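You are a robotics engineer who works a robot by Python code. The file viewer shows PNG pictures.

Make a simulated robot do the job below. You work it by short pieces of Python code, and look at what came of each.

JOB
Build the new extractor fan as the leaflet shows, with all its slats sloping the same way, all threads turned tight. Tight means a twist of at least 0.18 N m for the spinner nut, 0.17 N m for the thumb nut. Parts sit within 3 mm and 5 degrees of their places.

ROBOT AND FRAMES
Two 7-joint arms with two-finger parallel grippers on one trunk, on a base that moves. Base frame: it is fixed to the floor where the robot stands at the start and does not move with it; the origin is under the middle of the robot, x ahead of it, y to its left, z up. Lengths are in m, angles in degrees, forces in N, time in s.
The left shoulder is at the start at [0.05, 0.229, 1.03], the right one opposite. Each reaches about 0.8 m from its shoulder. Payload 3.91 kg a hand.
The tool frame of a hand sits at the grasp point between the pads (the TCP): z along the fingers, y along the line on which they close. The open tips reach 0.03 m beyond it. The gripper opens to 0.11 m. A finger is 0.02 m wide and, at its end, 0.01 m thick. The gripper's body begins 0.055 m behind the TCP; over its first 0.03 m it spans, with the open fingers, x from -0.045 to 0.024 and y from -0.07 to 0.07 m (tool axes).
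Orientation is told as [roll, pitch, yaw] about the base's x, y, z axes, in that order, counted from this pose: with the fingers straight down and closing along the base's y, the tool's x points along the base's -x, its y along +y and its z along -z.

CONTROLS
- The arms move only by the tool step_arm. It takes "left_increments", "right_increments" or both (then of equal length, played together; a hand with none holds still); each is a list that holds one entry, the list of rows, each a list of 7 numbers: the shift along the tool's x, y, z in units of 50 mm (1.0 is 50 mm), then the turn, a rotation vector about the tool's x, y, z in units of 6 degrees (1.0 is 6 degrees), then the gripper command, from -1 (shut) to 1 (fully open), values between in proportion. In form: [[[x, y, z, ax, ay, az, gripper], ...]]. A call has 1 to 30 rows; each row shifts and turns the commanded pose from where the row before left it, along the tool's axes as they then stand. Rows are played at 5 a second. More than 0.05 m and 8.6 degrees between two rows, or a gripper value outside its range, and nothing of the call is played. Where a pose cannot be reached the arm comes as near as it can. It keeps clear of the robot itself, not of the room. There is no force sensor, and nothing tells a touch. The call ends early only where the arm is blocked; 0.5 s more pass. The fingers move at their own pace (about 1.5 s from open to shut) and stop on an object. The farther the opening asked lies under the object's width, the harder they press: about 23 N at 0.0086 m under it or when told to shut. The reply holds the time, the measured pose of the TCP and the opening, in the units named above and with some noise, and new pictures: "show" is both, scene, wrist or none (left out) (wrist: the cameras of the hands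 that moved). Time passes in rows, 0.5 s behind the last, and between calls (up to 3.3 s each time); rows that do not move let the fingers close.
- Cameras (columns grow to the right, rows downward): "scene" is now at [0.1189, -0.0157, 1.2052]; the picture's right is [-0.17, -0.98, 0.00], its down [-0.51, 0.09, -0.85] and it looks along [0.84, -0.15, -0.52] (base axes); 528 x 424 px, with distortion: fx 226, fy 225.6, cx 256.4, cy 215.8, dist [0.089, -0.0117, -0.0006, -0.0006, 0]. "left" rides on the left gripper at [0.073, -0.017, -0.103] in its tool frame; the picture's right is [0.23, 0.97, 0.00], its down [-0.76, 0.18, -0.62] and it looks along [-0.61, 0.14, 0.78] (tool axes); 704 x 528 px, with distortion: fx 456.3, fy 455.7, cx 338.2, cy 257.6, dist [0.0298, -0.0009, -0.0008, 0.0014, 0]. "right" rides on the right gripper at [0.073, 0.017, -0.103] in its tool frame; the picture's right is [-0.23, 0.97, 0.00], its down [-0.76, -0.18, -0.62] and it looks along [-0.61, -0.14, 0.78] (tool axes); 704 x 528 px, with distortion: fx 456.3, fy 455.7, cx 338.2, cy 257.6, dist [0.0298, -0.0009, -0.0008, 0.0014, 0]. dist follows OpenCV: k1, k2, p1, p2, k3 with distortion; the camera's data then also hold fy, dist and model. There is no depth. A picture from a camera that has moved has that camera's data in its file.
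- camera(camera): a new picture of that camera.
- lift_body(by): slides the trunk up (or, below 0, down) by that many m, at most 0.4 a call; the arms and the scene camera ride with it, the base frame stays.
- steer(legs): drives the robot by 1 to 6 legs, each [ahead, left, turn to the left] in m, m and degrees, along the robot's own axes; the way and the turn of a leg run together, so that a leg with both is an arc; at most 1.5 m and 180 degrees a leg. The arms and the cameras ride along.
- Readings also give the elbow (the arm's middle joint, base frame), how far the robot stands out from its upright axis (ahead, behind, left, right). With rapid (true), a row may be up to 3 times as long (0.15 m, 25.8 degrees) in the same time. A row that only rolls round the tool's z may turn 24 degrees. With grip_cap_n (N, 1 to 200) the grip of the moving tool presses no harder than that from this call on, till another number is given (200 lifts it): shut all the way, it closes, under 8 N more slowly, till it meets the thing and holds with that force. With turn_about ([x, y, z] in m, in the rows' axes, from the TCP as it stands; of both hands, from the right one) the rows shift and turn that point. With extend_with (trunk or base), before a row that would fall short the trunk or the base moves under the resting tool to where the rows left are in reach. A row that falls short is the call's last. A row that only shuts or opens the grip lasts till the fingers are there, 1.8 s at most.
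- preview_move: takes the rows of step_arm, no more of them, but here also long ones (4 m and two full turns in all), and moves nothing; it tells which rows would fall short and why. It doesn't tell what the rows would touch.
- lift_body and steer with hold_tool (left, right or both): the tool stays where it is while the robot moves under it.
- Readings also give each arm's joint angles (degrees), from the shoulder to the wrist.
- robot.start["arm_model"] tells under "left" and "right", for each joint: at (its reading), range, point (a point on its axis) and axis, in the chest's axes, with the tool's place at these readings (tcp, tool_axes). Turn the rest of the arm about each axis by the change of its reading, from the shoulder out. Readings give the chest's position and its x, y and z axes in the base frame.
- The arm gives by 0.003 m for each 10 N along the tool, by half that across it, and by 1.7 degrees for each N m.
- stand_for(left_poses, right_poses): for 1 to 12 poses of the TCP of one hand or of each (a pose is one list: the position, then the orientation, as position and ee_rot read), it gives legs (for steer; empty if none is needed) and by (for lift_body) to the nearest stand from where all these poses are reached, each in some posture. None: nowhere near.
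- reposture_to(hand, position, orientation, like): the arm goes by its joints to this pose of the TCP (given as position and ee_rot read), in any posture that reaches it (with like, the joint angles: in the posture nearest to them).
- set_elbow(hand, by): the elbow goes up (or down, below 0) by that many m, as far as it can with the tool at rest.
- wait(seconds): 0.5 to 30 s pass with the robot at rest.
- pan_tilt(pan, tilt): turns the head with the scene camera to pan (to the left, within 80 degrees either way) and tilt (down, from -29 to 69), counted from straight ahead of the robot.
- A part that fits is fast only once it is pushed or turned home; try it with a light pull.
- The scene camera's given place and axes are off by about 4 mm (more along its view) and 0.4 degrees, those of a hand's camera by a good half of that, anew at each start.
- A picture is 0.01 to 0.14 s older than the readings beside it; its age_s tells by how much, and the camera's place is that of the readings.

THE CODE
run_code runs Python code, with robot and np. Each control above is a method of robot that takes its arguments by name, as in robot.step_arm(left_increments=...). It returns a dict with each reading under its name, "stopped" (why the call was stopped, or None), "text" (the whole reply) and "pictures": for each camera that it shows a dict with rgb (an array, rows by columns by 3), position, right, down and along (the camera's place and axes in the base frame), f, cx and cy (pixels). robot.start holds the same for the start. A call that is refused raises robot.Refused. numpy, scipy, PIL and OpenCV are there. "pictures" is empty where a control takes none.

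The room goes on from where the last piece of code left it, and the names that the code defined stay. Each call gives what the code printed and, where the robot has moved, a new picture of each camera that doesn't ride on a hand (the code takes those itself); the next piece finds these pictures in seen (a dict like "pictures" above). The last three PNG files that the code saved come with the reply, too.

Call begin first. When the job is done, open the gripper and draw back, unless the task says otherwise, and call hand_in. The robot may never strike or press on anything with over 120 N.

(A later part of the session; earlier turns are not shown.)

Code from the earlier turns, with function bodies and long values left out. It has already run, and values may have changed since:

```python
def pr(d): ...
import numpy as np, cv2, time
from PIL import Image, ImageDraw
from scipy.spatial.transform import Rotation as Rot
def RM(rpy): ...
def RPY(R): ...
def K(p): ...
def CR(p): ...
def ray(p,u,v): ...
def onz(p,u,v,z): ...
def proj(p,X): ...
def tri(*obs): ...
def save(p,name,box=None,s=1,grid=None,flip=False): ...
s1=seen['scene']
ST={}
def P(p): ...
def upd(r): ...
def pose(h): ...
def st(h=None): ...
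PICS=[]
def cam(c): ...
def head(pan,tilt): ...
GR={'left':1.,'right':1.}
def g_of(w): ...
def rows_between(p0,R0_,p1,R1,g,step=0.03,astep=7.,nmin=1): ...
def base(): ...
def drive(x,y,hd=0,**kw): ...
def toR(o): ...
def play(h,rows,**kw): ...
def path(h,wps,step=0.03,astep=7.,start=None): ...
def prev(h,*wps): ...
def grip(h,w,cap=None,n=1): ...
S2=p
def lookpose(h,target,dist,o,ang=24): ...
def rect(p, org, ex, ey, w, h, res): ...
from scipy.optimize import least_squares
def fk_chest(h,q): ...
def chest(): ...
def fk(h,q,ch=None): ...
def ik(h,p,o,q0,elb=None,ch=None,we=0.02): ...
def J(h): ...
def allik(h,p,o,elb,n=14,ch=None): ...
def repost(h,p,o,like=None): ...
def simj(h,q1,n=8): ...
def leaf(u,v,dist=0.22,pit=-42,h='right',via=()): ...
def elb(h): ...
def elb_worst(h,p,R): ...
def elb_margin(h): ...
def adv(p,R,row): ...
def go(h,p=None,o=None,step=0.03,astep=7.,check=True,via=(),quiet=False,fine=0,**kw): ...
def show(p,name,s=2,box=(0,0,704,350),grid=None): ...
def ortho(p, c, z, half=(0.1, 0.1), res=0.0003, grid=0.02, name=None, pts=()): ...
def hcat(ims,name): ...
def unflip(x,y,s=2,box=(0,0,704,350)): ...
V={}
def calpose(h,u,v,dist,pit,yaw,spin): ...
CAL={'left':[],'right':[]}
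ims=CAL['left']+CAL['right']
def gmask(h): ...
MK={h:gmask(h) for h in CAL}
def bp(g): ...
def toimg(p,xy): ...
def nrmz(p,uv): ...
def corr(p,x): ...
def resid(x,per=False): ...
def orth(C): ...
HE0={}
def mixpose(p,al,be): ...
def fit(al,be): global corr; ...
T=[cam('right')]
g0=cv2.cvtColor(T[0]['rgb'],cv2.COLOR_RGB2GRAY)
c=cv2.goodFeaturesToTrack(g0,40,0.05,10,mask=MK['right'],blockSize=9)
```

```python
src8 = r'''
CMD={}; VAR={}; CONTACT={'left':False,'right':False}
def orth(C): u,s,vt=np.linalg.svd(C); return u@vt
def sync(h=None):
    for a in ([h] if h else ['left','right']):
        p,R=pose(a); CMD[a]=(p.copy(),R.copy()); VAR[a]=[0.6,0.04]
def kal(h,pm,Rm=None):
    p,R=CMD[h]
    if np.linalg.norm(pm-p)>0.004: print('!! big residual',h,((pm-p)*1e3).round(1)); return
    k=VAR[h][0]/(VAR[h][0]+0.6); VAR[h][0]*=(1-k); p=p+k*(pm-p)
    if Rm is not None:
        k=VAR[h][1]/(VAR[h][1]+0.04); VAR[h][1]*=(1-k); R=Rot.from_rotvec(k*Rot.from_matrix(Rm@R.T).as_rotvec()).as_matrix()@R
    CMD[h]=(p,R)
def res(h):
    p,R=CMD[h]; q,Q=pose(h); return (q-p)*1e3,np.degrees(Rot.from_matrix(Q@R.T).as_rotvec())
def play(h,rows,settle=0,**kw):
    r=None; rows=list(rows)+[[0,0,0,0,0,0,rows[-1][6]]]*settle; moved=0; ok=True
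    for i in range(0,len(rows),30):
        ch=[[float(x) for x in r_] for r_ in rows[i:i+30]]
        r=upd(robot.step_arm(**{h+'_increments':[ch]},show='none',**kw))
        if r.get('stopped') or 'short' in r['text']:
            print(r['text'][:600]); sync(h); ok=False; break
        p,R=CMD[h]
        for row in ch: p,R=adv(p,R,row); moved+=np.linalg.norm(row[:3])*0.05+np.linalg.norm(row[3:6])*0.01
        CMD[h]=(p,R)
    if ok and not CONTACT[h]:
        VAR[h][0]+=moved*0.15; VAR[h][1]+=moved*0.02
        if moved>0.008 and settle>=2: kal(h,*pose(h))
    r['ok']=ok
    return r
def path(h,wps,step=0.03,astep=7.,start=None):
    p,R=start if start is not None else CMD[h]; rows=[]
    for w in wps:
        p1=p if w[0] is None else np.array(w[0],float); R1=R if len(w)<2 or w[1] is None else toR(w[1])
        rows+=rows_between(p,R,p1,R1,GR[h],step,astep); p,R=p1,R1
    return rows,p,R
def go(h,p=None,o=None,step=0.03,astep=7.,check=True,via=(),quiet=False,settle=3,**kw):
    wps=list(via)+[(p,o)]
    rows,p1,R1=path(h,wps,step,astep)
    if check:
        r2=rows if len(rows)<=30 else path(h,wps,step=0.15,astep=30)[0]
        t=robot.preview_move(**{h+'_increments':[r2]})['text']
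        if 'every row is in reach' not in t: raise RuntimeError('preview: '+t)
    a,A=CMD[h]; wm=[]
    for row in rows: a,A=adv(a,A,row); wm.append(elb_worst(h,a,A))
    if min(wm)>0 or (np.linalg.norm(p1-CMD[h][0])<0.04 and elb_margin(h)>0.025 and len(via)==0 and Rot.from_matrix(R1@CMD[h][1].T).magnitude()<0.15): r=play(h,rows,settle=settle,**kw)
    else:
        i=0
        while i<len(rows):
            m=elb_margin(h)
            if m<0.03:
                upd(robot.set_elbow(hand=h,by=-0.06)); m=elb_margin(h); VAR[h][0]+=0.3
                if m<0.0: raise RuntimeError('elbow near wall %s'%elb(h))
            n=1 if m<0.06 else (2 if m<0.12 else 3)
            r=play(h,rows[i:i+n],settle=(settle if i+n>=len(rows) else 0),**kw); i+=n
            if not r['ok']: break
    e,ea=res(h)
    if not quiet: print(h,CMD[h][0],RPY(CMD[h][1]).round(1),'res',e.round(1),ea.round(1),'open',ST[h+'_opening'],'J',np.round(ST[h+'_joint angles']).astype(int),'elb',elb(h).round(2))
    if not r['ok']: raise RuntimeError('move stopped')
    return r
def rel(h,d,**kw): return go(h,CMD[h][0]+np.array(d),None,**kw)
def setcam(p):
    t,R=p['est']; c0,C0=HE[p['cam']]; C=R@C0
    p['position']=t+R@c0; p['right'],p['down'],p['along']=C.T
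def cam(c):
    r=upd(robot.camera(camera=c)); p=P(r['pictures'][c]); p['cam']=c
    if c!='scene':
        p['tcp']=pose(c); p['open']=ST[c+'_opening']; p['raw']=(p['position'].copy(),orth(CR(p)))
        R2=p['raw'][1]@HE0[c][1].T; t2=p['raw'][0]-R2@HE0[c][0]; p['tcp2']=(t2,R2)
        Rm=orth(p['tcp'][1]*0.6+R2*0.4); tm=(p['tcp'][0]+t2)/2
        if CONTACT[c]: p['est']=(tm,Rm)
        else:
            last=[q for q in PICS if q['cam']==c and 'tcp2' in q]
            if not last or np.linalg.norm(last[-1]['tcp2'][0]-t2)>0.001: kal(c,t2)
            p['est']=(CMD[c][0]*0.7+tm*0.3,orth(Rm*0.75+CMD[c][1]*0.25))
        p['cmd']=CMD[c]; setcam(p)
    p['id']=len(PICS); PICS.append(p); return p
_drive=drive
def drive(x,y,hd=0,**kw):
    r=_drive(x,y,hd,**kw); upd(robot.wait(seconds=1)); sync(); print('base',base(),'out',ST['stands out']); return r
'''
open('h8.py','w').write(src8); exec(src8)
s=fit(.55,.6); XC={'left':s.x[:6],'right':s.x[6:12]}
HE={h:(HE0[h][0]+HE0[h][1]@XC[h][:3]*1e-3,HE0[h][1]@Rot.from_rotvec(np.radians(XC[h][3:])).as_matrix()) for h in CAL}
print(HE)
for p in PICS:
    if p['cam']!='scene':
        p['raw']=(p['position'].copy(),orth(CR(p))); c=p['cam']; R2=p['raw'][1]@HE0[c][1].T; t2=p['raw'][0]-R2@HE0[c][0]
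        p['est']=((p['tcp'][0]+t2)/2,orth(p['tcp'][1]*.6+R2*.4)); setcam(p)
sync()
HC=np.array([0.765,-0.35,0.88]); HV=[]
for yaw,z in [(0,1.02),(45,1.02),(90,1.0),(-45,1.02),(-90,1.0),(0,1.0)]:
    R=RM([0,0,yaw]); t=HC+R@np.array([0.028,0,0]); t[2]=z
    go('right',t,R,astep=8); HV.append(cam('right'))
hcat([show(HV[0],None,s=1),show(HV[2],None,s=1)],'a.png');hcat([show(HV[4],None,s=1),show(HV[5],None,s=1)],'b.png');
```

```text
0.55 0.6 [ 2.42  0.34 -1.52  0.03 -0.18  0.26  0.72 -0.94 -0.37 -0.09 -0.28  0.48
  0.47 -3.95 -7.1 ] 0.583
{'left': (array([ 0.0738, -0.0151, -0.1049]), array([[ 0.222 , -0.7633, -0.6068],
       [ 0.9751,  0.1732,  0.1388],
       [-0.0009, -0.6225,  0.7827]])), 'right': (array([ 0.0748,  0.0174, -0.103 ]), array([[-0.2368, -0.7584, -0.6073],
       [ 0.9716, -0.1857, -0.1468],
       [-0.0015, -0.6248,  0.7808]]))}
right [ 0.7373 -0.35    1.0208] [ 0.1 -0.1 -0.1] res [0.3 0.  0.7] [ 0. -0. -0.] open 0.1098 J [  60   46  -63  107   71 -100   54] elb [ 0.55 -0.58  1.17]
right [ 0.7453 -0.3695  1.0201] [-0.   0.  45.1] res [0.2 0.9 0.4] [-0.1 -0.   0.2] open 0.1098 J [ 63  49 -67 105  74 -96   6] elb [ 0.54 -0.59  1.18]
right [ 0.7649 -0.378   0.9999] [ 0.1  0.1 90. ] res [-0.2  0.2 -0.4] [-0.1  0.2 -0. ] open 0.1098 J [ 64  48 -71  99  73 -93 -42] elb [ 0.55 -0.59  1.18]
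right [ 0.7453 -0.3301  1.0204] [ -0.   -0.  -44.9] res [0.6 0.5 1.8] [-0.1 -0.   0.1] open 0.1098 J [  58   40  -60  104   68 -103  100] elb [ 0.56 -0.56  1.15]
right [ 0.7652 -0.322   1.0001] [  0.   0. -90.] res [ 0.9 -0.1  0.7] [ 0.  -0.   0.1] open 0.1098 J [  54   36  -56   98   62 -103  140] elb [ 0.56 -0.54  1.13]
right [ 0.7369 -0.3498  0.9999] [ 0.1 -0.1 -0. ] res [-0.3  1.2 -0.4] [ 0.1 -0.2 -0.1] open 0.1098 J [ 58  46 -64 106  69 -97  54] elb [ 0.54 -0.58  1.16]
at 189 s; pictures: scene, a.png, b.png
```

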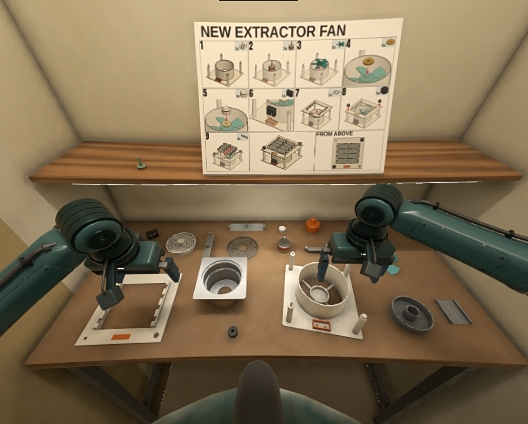

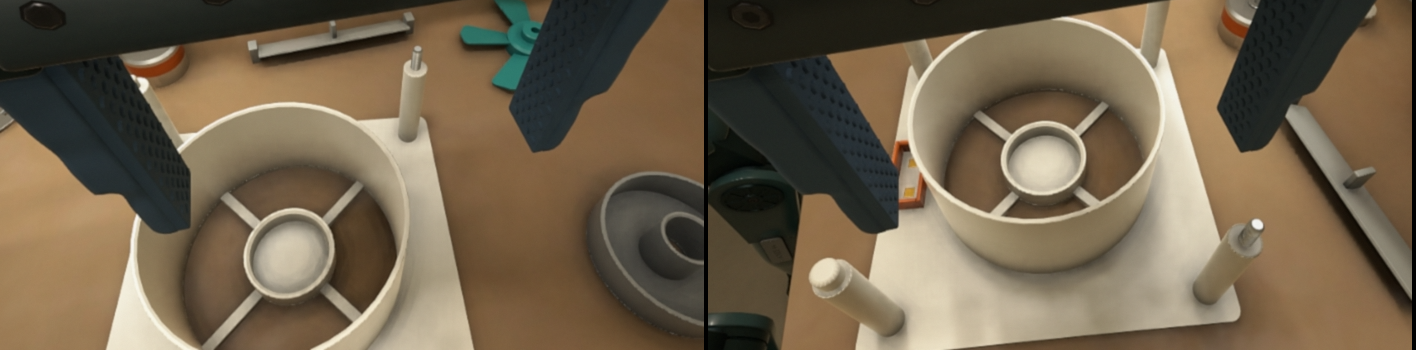

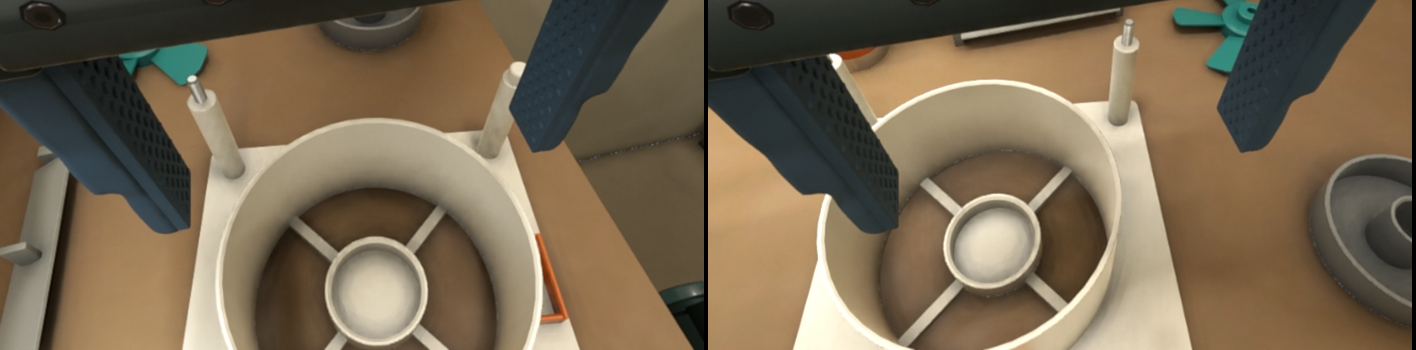

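```python
src9 = r'''
from scipy.ndimage import map_coordinates, gaussian_filter1d
def chan(p,ch):
    a=p['rgb'].astype(np.float32)
    return a.mean(2) if ch is None else a@np.array(ch,np.float32)
def edgepts(p,c,r,mode,w=0.002,n=72,ch=None,th=3,arc=None,mask=True):
    # mode: 'ridge', +1 (brighter outside), -1 (brighter inside), 0 (either). arc=(centre offset from the direction to the camera, half width) deg
    g=chan(p,ch); out=[]; s=np.linspace(-w,w,41); a0=np.degrees(np.arctan2(*(p['position']-c)[1::-1]))
    for a in np.linspace(0,360,n,endpoint=False):
        if arc is not None and abs((a-a0-arc[0]+180)%360-180)>arc[1]: continue
        d=np.array([np.cos(np.radians(a)),np.sin(np.radians(a)),0]); uv=proj(p,np.array(c)+(r+s)[:,None]*d)
        if uv.min()<2 or uv[:,0].max()>700 or uv[:,1].max()>524: continue
        if mask and MK[p['cam']][uv[:,1].astype(int),uv[:,0].astype(int)].min()==0: continue
        v=map_coordinates(g,[uv[:,1],uv[:,0]],order=1); sg=40/np.linalg.norm(uv[-1]-uv[0])
        if mode=='ridge': f=-gaussian_filter1d(v,sg*1.8,order=2,mode='nearest')*sg*sg*3
        else:
            f=gaussian_filter1d(v,sg*0.8,order=1,mode='nearest')*sg; f=np.abs(f) if mode==0 else f*mode
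        i=int(np.argmax(f))
        if i<2 or i>38 or f[i]<th: continue
        t=i+0.5*(f[i-1]-f[i+1])/(f[i-1]-2*f[i]+f[i+1]); out.append([np.interp(t,np.arange(41),uv[:,k]) for k in(0,1)])
    return np.array(out).reshape(-1,2)
def onzs(p,uv,z):
    D=nrmz(p,uv)@CR(p).T; return p['position']+D*((z-p['position'][2])/D[:,2])[:,None]
def fitc(ps,c,r,mode,w=0.002,fixz=False,fixr=False,it=3,verbose=True,**kw):
    x=np.r_[c,r].astype(float)
    for k in range(it):
        E=[edgepts(p,x[:3],x[3],mode,w if k==0 else min(w,0.0015),**kw) for p in ps]
        def f(y):
            o=[(np.linalg.norm(onzs(p,e,y[2])[:,:2]-y[:2],axis=1)-y[3])*1e3 for p,e in zip(ps,E) if len(e)]
            return np.concatenate(o+[[(y[2]-c[2])*1e5*fixz,(y[3]-r)*1e5*fixr]])
        s=least_squares(f,x,loss='soft_l1',f_scale=0.15,x_scale=1e-3); x=s.x
    if verbose: print('circle',x.round(4),'n',[len(e) for e in E],'mad',np.median(np.abs(s.fun)).round(2))
    return x
def drawc(p,cs,name=None,s=4,half=60,pts=(),ctr=None,flip=True):
    c=proj(p,ctr if ctr is not None else cs[0][:3]); box=[int(c[0]-half),int(c[1]-half),int(c[0]+half),int(c[1]+half)]
    im=save(p,None,box=box,s=s); d=ImageDraw.Draw(im)
    for x in cs:
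        a=np.linspace(0,2*np.pi,40,endpoint=False); uv=proj(p,np.array(x[:3])+x[3]*np.c_[np.cos(a),np.sin(a),0*a])
        for u,v in (uv-box[:2]+.5)*s: d.ellipse([u-1,v-1,u+1,v+1],fill=(255,0,255))
    for x in pts:
        u,v=(proj(p,x)-box[:2]+.5)*s; d.line([u-4,v,u+4,v],fill=(0,255,0)); d.line([u,v-4,u,v+4],fill=(0,255,0))
    if flip: im=im.rotate(180)
    if name: im.save(name)
    return im
'''
open('h9.py','w').write(src9); exec(src9)
f1=lambda x,y:unflip(x,y,1)
c,e=tri((HV[0],*f1(289.5,254)),(HV[2],*f1(1043-708,158)),(HV[4],*f1(376.5,290)),(HV[5],*f1(992-708,242))); print(c,e)
cup=fitc(HV,c,0.022,'ridge',w=0.003)
for p in HV: fitc([p],cup[:3],cup[3],'ridge',fixz=True)
a,e=tri((HV[0],*f1(417,49)),(HV[2],*f1(1257-708,226)),(HV[4],*f1(193,80)),(HV[5],*f1(1128-708,23))); print('stud br',a,e)
hcat([drawc(p,[cup],s=3) for p in (HV[0],HV[2],HV[4])],'a.png')
ortho(HV[5],cup,0.92,half=(0.12,0.12),name='b.png');
```

```text
[ 0.7616 -0.3111  0.8602] [1.0, 0.9, 0.6, 0.7]
circle [ 0.7622 -0.3113  0.864   0.0242] n [72, 72, 72, 66, 72, 72] mad 0.2
circle [ 0.7626 -0.3122  0.864   0.0244] n [72] mad 0.04
circle [ 0.7624 -0.3111  0.864   0.0244] n [72] mad 0.05
circle [ 0.7626 -0.3111  0.864   0.0243] n [72] mad 0.06
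circle [ 0.7622 -0.3118  0.864   0.0245] n [67] mad 0.04
circle [ 0.7614 -0.3111  0.864   0.0245] n [71] mad 0.06
circle [ 0.7619 -0.3112  0.864   0.0245] n [72] mad 0.04
stud br [ 0.8291 -0.403   0.9377] [1.0, 0.4, 0.9, 0.6]
at 189 s; pictures: a.png, b.png
```

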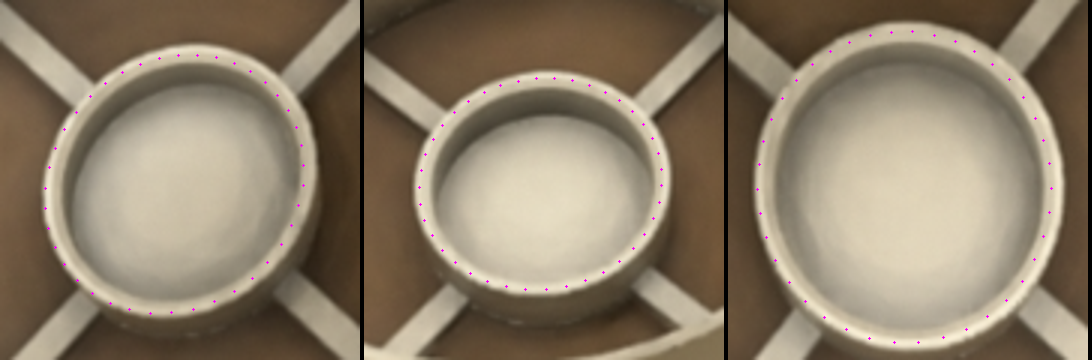

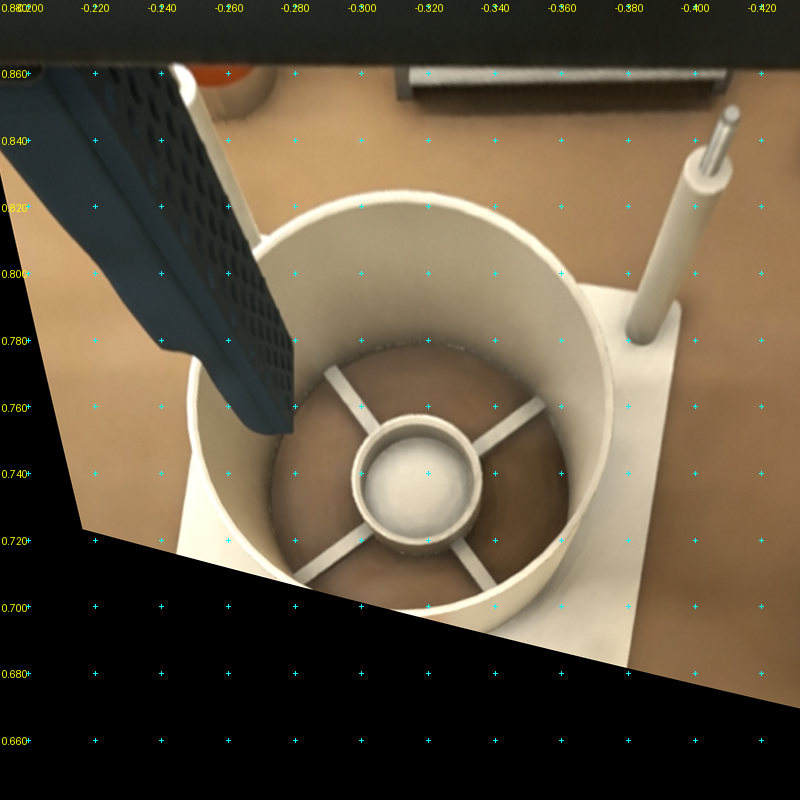

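```python
shr=fitc(HV,[0.762,-0.3112,0.92],0.062,'ridge',w=0.003)
print('cup inner',fitc(HV,cup[:3],0.023,1,arc=(180,60),fixz=True,w=0.001))
print('cup floor',fitc(HV,[cup[0],cup[1],0.853],0.0228,-1,arc=(180,70),fixr=True,w=0.002))
print('table in shroud',fitc(HV,[cup[0],cup[1],0.848],0.0605,1,arc=(180,50),fixr=True,w=0.003,th=1))
drive(0.36,-0.14,0)
MV=[]
for t,o in [([0.86,-0.24,0.985],[0,-22,0]),([0.90,-0.29,0.97],[0,-25,30]),([0.90,-0.19,0.97],[0,-25,-30])]:
    go('right',t,o); MV.append(cam('right'))
for p,n in zip(MV,'abc'): show(p,n+'.png',box=(150,0,600,300),s=2.5)
```

```text
circle [ 0.7622 -0.3115  0.9188  0.0632] n [53, 60, 58, 45, 47, 53] mad 0.16
circle [ 0.7621 -0.3117  0.864   0.0223] n [24, 24, 24, 24, 24, 24] mad 0.19
cup inner [ 0.7621 -0.3117  0.864   0.0223]
circle [ 0.762  -0.3114  0.8514  0.0228] n [28, 28, 28, 27, 27, 28] mad 0.36
cup floor [ 0.762  -0.3114  0.8514  0.0228]
circle [ 0.7625 -0.3109  0.8533  0.0605] n [18, 19, 18, 19, 19, 17] mad 0.48
table in shroud [ 0.7625 -0.3109  0.8533  0.0605]
base [ 0.357  -0.1383 -0.2   ] out [0.488, 0.295, 0.506, 0.509]
right [ 0.8597 -0.2395  0.9846] [ -0.1 -21.9  -0.1] res [-0.3  0.5 -0.3] [-0.1  0.  -0.1] open 0.1098 J [ 58  29 -71 101  43 -88  65] elb [ 0.65 -0.51  1.13]
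right [ 0.9    -0.2897  0.9699] [  0.  -25.1  30.1] res [ 0.1  0.8 -0.3] [ 0.1 -0.2  0.2] open 0.1098 J [ 59  39 -71  94  57 -66  23] elb [ 0.63 -0.55  1.15]
right [ 0.8999 -0.1901  0.97  ] [ -0.1 -25.  -30. ] res [-0.4 -0.4 -0. ] [-0.1  0.1 -0.1] open 0.1098 J [ 59  10 -70  80  32 -97  89] elb [ 0.67 -0.41  1.12]
at 197 s; pictures: scene, a.png, b.png, c.png
```

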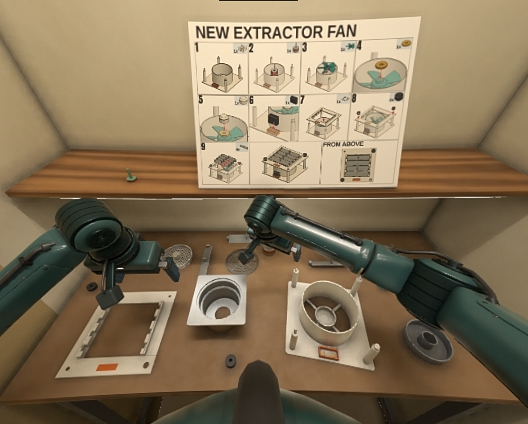

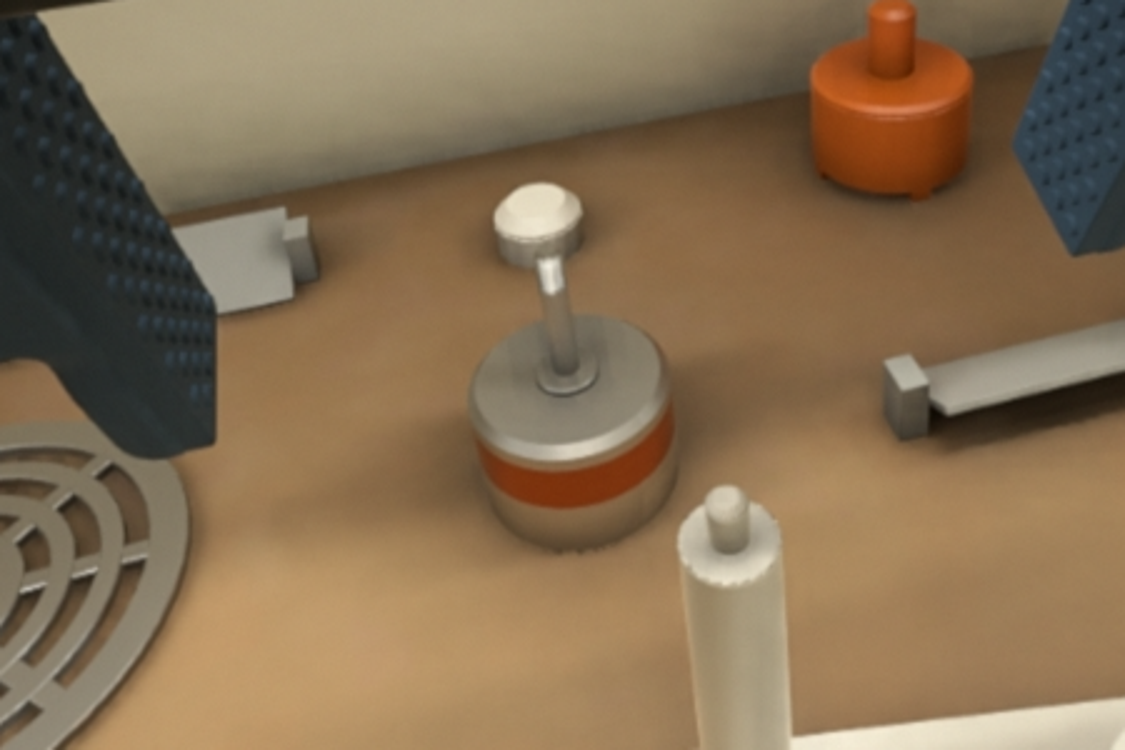

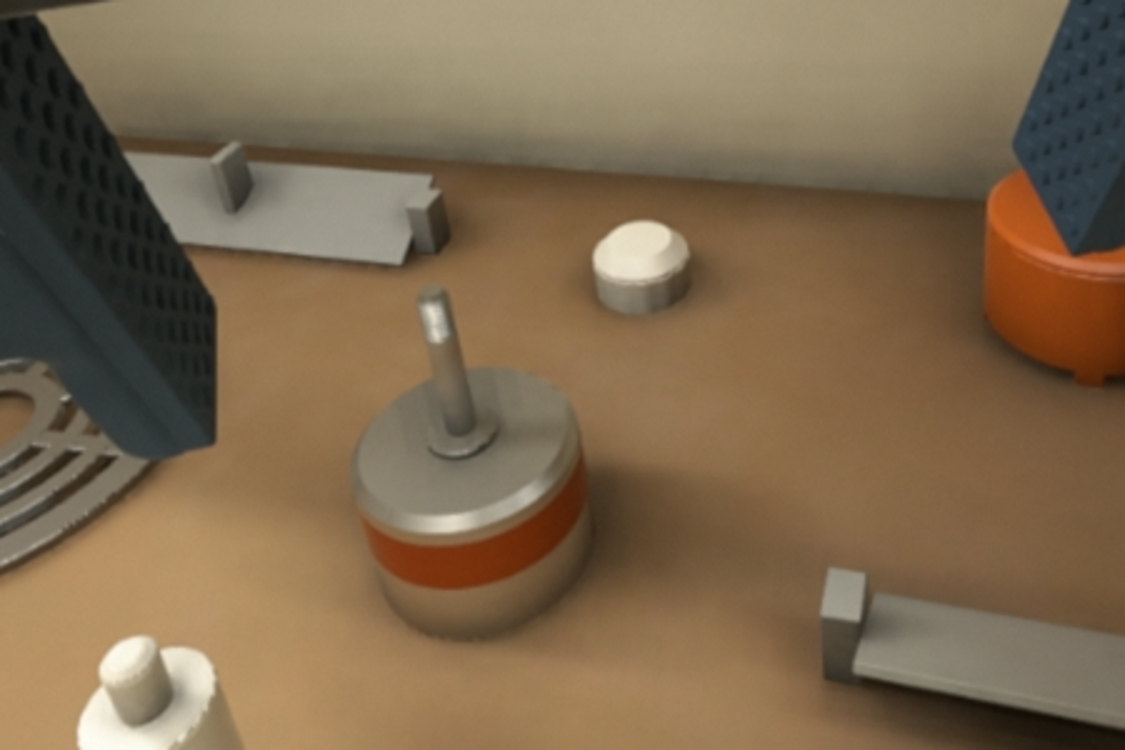

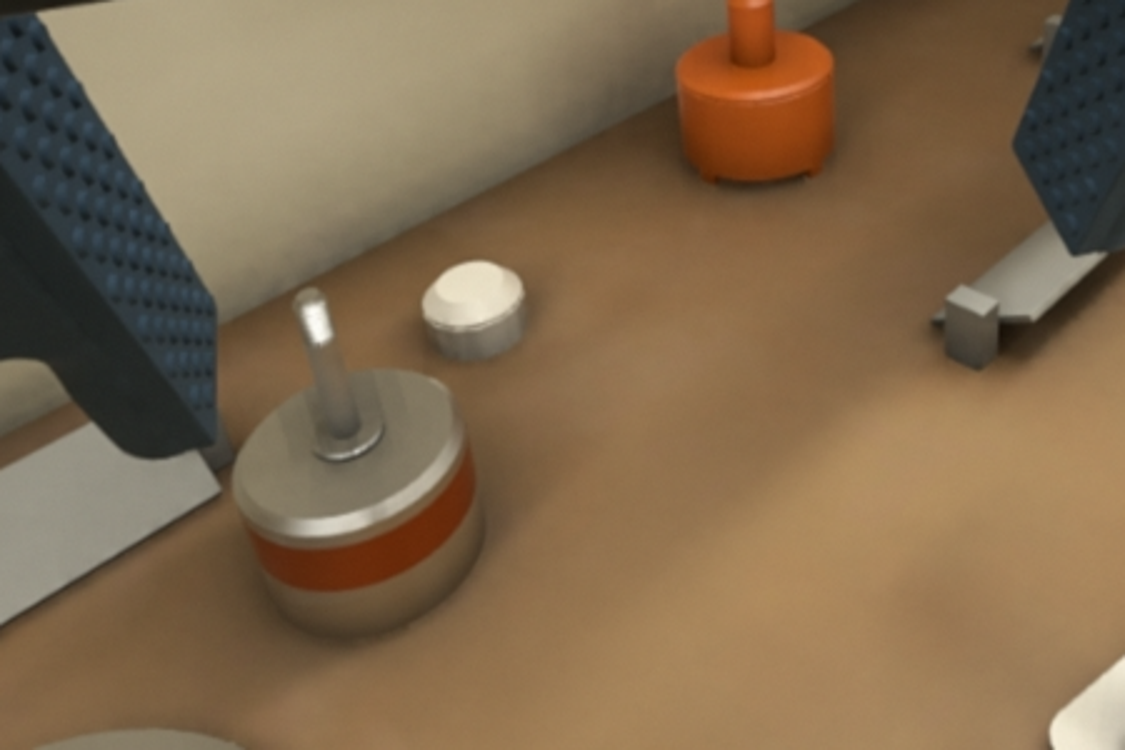

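```python
st()
upd(robot.set_elbow(hand='left',by=-0.1)); st('left'); sync('left')
def parkpose(h):
    b=base(); s=1 if h=='left' else -1
    return np.array([b[0]+0.43,b[1]+s*0.21,1.05]),[0,-65,0]
t,o=parkpose('left'); allik('left',t,o,[0.38,0.09,0.97],n=6)
go('left',t,o); upd(robot.set_elbow(hand='left',by=-0.1)); upd(robot.wait(seconds=2)); st()
```

```text
left [0.7753 0.1028 1.0223] [  0.2 -14.7   0.3] open 0.1099 J [28.3, 43.0, -28.3, 123.2, 46.4, -107.7, 44.5] elb [0.533 0.294 1.077]
right [ 0.8995 -0.1906  0.97  ] [ -0.2 -25.  -30. ] open 0.1098 J [58.8, 10.2, -70.1, 79.6, 32.2, -96.6, 89.2] elb [ 0.674 -0.409  1.12 ]
base [ 0.3569 -0.1384] -0.2 chest z 1.2743 out [0.592, 0.295, 0.506, 0.333]
left [0.7751 0.1026 1.0222] [  0.1 -14.7   0.3] open 0.1099 J [22.6, 33.4, -19.0, 123.1, 37.8, -114.6, 35.8] elb [0.528 0.256 1.042]
[-12.   1.  -5. 139.  -5. -62.   4.] [0.36 0.09 0.97]
left [0.7867 0.0706 1.0494] [ -0.2 -64.8   0.3] res [-0.1 -0.5 -0.3] [-0.1  0.1  0.1] open 0.1099 J [ -6  28 -18 139 -10 -66  36] elb [0.4  0.23 1.  ]
left [0.7863 0.0705 1.0493] [ -0.2 -65.1   0.7] open 0.1099 J [-10.6, 13.6, -10.5, 138.8, -8.0, -63.0, 19.7] elb [0.371 0.156 0.972]
right [ 0.8994 -0.1907  0.9701] [ -0.1 -25.  -29.9] open 0.1098 J [58.7, 10.2, -70.2, 79.6, 32.1, -96.5, 89.2] elb [ 0.674 -0.405  1.12 ]
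base [ 0.3569 -0.1384] -0.2 chest z 1.2752 out [0.592, 0.295, 0.355, 0.333]
at 207 s; pictures: scene
```

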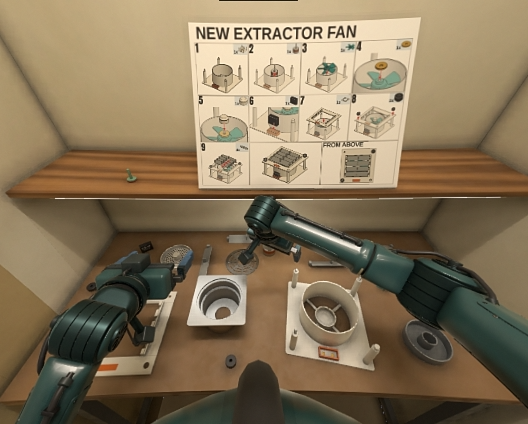

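```python
sync('left')
f=lambda x,y:unflip(x,y,2.5,(150,0,600,300))
tip,e=tri((MV[0],*f(548,256)),(MV[1],*f(432,294)),(MV[2],*f(309,297))); print('tip',tip,e)
b,e=tri((MV[0],*f(566,368)),(MV[1],*f(461,428)),(MV[2],*f(346,428))); print('boss',b,e)
n,e=tri((MV[0],*f(538,200)),(MV[1],*f(641,239)),(MV[2],*f(473,283))); print('nut top',n,e)
pp,e=tri((MV[0],*f(726,500)),(MV[1],*f(129,654))); print('peg bl top',pp,e)
red=[1,-1.5,0]
m1=fitc(MV,[b[0],b[1],0.873],0.0215,1,ch=[1,-1,0],arc=(0,75),w=0.004,th=2)
m2=fitc(MV,[b[0],b[1],0.863],0.0215,-1,ch=[1,-1,0],arc=(0,75),w=0.004,th=2)
m3=fitc(MV,[b[0],b[1],0.878],0.021,1,ch=[1,0,-1.2],arc=(180,75),w=0.004,th=1)
hcat([drawc(p,[m1,m2,m3,[m1[0],m1[1],0.848,m1[3]]],s=3,half=80,pts=[tip,b]) for p in MV],'a.png');
```

```text
tip [ 0.9913 -0.2057  0.885 ] [27.8, 13.5, 29.5]
boss [ 0.9913 -0.2063  0.8474] [27.1, 15.5, 31.1]
nut top [ 1.0297 -0.2338  0.8648] [0.3, 0.1, 0.2]
peg bl top [ 0.853  -0.2435  0.9316] [0.1, 0.1]
circle [ 7.7627 -6.7972  0.8637  9.4641] n [0, 0, 0] mad 0.0
circle [100.4671  61.6926   0.8691 117.1878] n [0, 0, 0] mad 0.0
circle [ 0.991  -0.2067  0.8824  0.0175] n [0, 5, 19] mad 0.29
at 207 s; pictures: a.png
```

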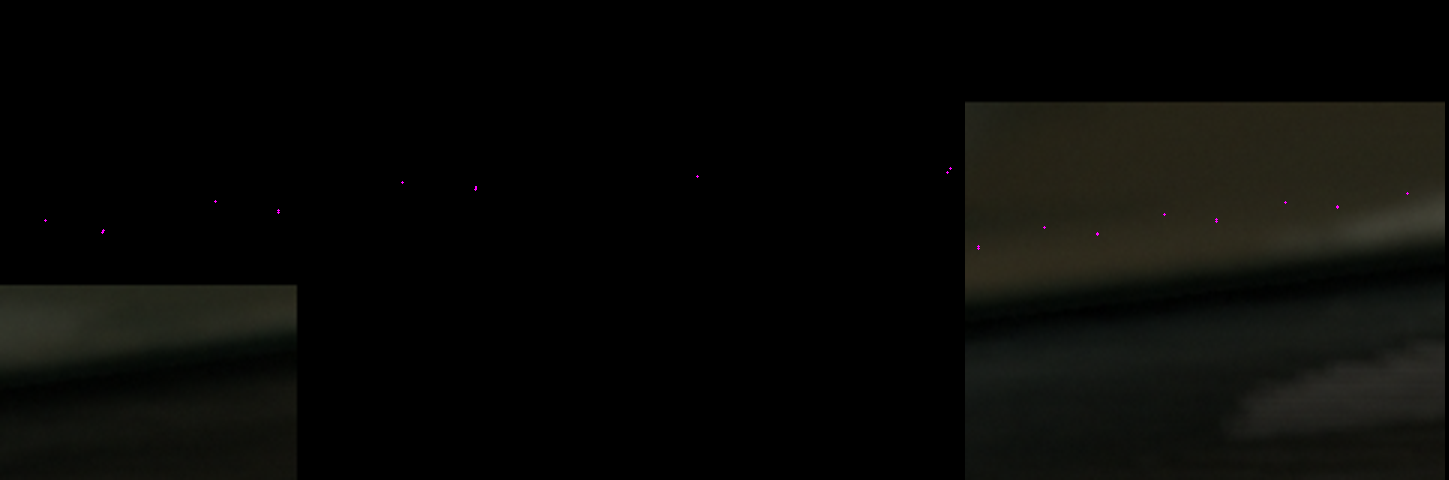

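```python
for p,uv in zip(MV,[f(566,368),f(461,428),f(346,428)]): print(p['position'],onz(p,*uv,0.88))
print(onz(V['r1'],*unflip(621,358),0.88),onz(V['l3'],*unflip(1322,428),0.88))
p=cam('right'); show(p,'a.png')
hcat([show(q,None,s=1) for q in MV[:2]],'b.png');show(MV[2],'c.png',s=1);
```

```text
[ 0.7517 -0.2211  1.0516] [ 0.9412 -0.2298  0.88  ]
[ 0.7947 -0.3309  1.0312] [ 0.9401 -0.2284  0.88  ]
[ 0.8119 -0.1192  1.0316] [ 0.989  -0.1791  0.88  ]
[ 0.9429 -0.2302  0.88  ] [ 0.943  -0.2321  0.88  ]
at 207 s; pictures: a.png, b.png, c.png
```

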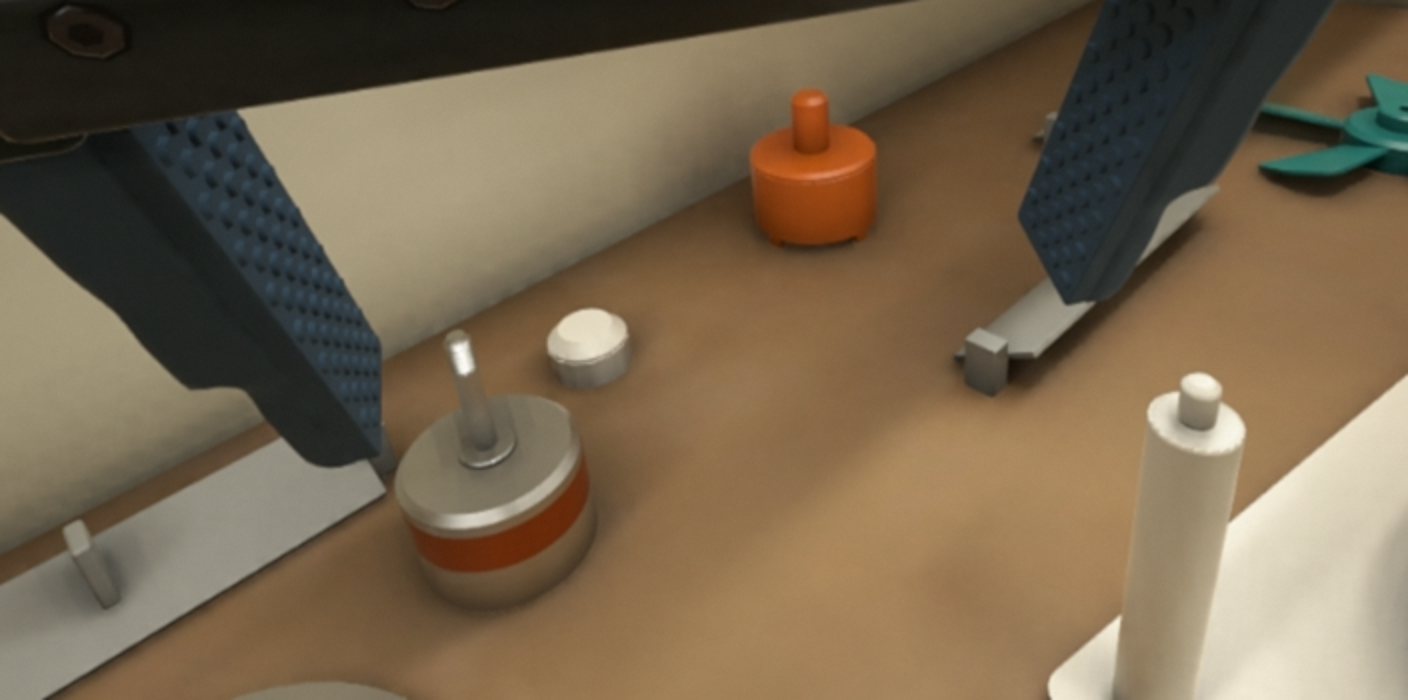

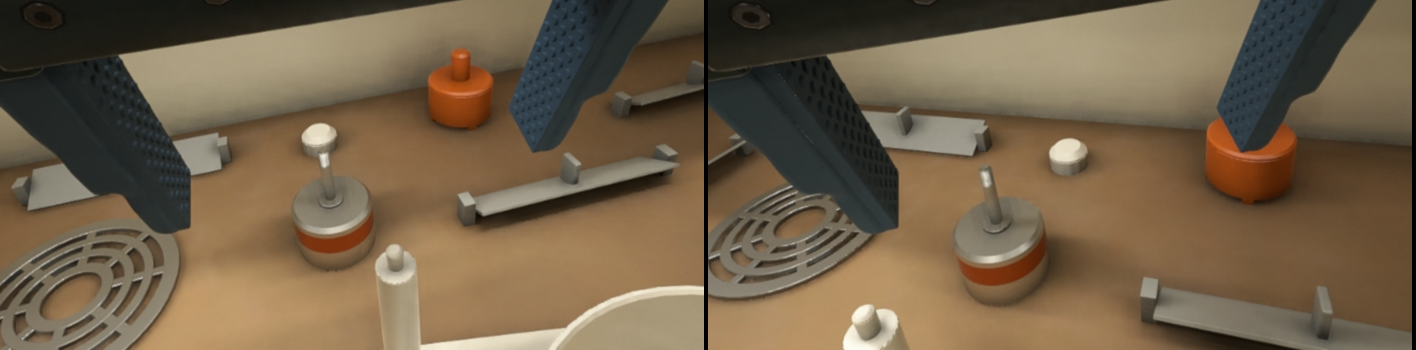

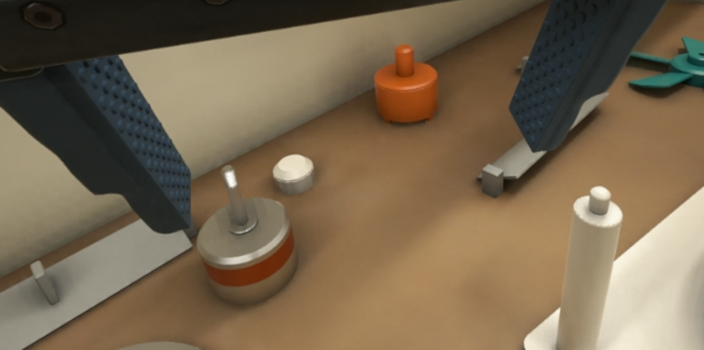

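```python
tip,e=tri((MV[0],*f(548,256)),(MV[1],*f(432,294)),(V['l3'],*unflip(1364,352))); print('tip',tip,e)
b,e=tri((MV[0],*f(566,368)),(MV[1],*f(461,428)),(V['l3'],*unflip(1322,428))); print('boss',b,e)
print('new',onz(MV[2],*f(309,297),tip[2]),onz(MV[2],*f(346,428),b[2]))
t,R=CMD['right']; print('tips',t+R@np.array([0.01,0.06,0.03]),t+R@np.array([0.01,-0.06,0.03]))
print('peg',proj(p,pp),unflip(1199,384))
hcat([ortho(q,[0.97,-0.2],0.852,half=(0.11,0.16),res=0.0007,grid=0.04) for q in (V['r1'],MV[1],p)],'a.png');
print(robot.wait(seconds=1)['text'])
```

```text
tip [ 0.9394 -0.2294  0.9122] [0.5, 0.2, 0.2]
boss [ 0.9386 -0.2297  0.8826] [0.2, 0.7, 0.9]
new [ 0.9879 -0.1788  0.9122] [ 0.986  -0.1781  0.8826]
tips [ 0.9327 -0.1399  0.9384] [ 0.8727 -0.2438  0.9385]
peg [103.4488 158.3106] (103.75, 157.25)
t: 207.6
left_position: [0.7824, -0.1056, 1.0493]
left_ee_rot: [-0.4, -65.1, -12.0]
left_opening: 0.1099
left_joint angles: [-10.6, 13.6, -10.5, 138.8, -8.0, -63.0, 19.7]
left_elbow: [0.3959, 0.0698, 0.9721]
right_position: [0.8348, -0.3852, 0.9701]
right_ee_rot: [-0.1, -25.0, -42.7]
right_opening: 0.1098
right_joint angles: [58.7, 10.2, -70.2, 79.6, 32.1, -96.5, 89.2]
right_elbow: [0.5675, -0.5442, 1.1195]
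trunk travel left (down, up): [-0.494, 0.009]
robot x, y, heading: [0.3174, -0.214, -13.0]
stands out: [0.592, 0.295, 0.355, 0.333]
chest position: [0.3181, -0.215, 1.2752]
chest axes: [[0.975, -0.2223, 0.0], [0.2223, 0.975, 0.0], [0.0, 0.0, 1.0]]
head pan, tilt: [0.0, 40.0]
at 208 s; pictures: scene, a.png
```

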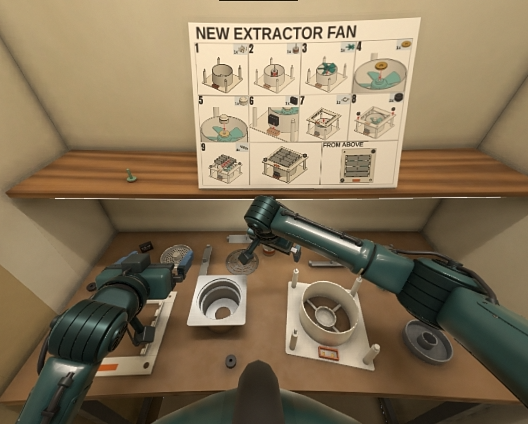

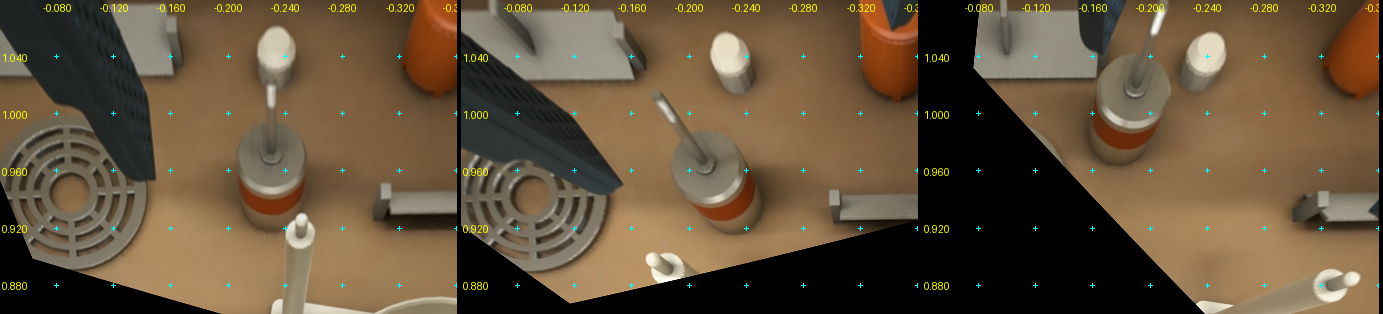

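```python
def tool_ray(p,u,v):
    o,d=ray(p,u,v); t,R=p['est']; return R.T@(o-t),R.T@d
def on_tool(p,u,v,ax,val):
    o,d=tool_ray(p,u,v); return o+d*(val-o[ax])/d[ax]
for n,xy in dict(in_tip=(380,457),tip=(330,466),out_tip=(303,460),step1=(241,389),step2=(190,387),top=(0,185),in2=(1068,303),out2=(1110,297),s2=(1166,206),s3=(1213,181),t2=(1335,0)).items():
    print(n,(on_tool(p,*unflip(*xy),0,0.01)*1e3).round(1))
for n,xy in dict(far=(380,343),far2=(1020,216)).items(): print(n,(on_tool(p,*unflip(*xy),0,-0.01)*1e3).round(1))
go('right',[0.80,-0.25,1.02],[0,-75,0],via=[([0.84,-0.2,1.0],[0,-25,0])]); SH1=cam('right'); show(SH1,'a.png')
go('right',[0.80,-0.25,1.07],[0,-60,0]); SH2=cam('right'); show(SH2,'b.png');
```

```text
in_tip [10.  55.6 29.8]
tip [10.  62.5 29. ]
out_tip [10.  64.9 25.2]
step1 [10.  64.5  2.7]
step2 [10.  69.1 -0.2]
top [ 10.   67.7 -39.1]
in2 [ 10.  -56.7  30. ]
out2 [ 10.  -64.8  31.1]
s2 [ 10.  -64.8   5.5]
s3 [ 10.  -70.6   1.3]
t2 [ 10.  -70.8 -32.3]
far [-10.   55.8  30.3]
far2 [-10.  -57.8  32. ]
right [ 0.7998 -0.25    1.0202] [  0.2 -74.9  -0.2] res [-0.7  0.1  0.7] [0.1 0.3 0.1] open 0.1098 J [ 47  39 -92 125 -28 -88  93] elb [ 0.59 -0.55  1.1 ]
right [ 0.7998 -0.2498  1.07  ] [  0.1 -60.1  -0.1] res [-0.8  0.9  0. ] [ 0.1 -0.2  0. ] open 0.1098 J [ 55  39 -81 133   1 -94  83] elb [ 0.62 -0.55  1.13]
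at 212 s; pictures: scene, a.png, b.png
```

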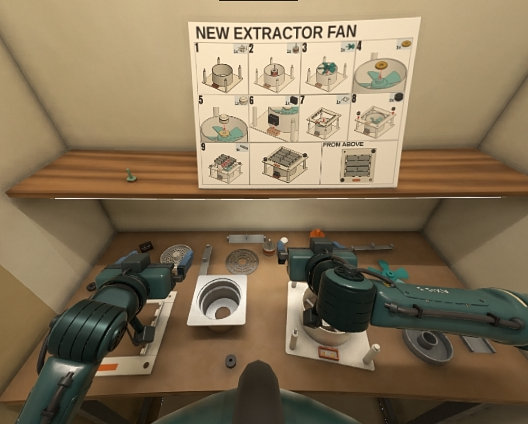

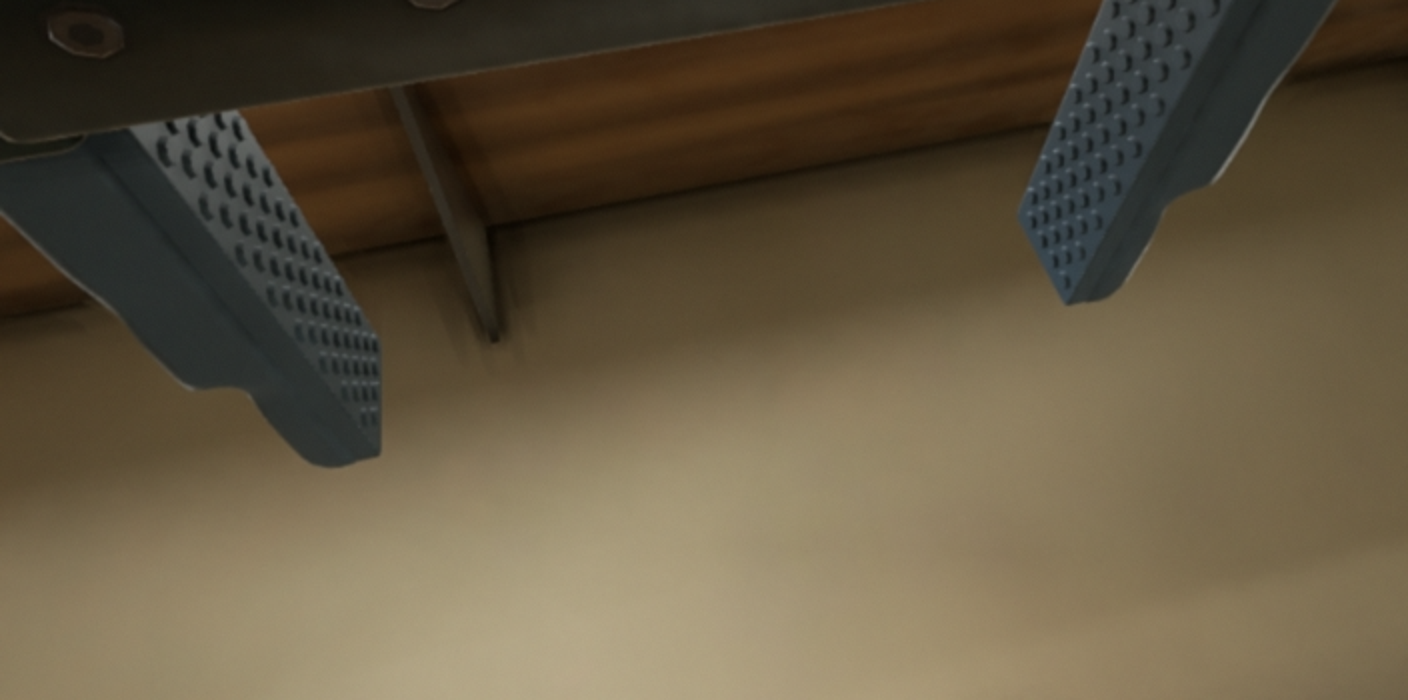

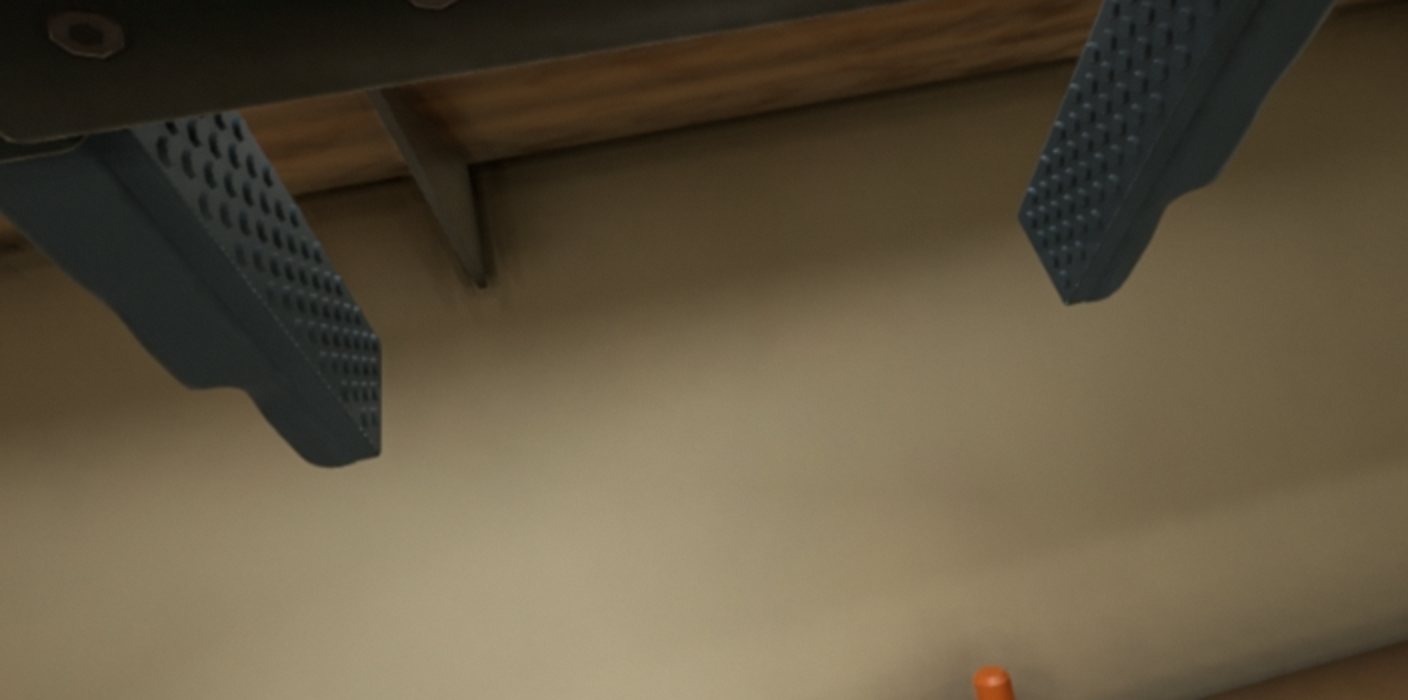

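```python
print('bracket low',tri((SH1,*unflip(494,341)),(SH2,*unflip(483,288))))
print('bracket top back',tri((SH1,*unflip(490,226)),(SH2,*unflip(468,164))))
def ony(p,u,v,y):
    o,d=ray(p,u,v); return o+d*(y-o[1])/d[1]
print(ony(SH1,*unflip(390,88),-0.18),ony(SH1,*unflip(440,220),-0.18))
S=P(seen['scene']); 
for v in (193,196,199): 
    o,d=ray(S,350,v); print(v,o+d*(0.878-o[0])/d[0])
print('strip',tri((S2,300,206.5),(P(s1),300,250.5)))
mot=np.array([0.987,-0.1785])
MV=[]
for t,o in [([0.90,-0.21,0.985],[0,-28,20]),([0.93,-0.1785,0.955],[0,-28,0])]:
    go('right',t,o); MV.append(cam('right'))
hcat([show(q,None,s=2,box=(200,0,550,300)) for q in MV],'a.png');
```

```text
bracket low (array([ 1.0811, -0.1778,  1.0899]), [0.1, 0.1])
bracket top back (array([ 1.0857, -0.1812,  1.146 ]), [1.3, 1.3])
[ 0.9229 -0.18    1.1272] [ 0.9765 -0.18    1.1058]
193 [ 0.878  -0.3401  1.1591]
196 [ 0.878  -0.3422  1.1513]
199 [ 0.878  -0.3443  1.1434]
strip (array([ 1.0901, -0.3407,  1.0869]), [23.8, 23.8])
right [ 0.9002 -0.2099  0.9847] [  0. -28.  20.] res [ 0.9  0.7 -1.8] [0.  0.1 0.1] open 0.1098 J [ 64  28 -78  94  48 -71  46] elb [ 0.66 -0.5   1.15]
right [ 0.9299 -0.1786  0.9549] [  0. -28.   0.] res [-0.6 -0.5 -1. ] [ 0.1 -0.2  0.1] open 0.1098 J [ 63  15 -79  79  39 -75  65] elb [ 0.68 -0.43  1.14]
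at 215 s; pictures: scene, a.png
```

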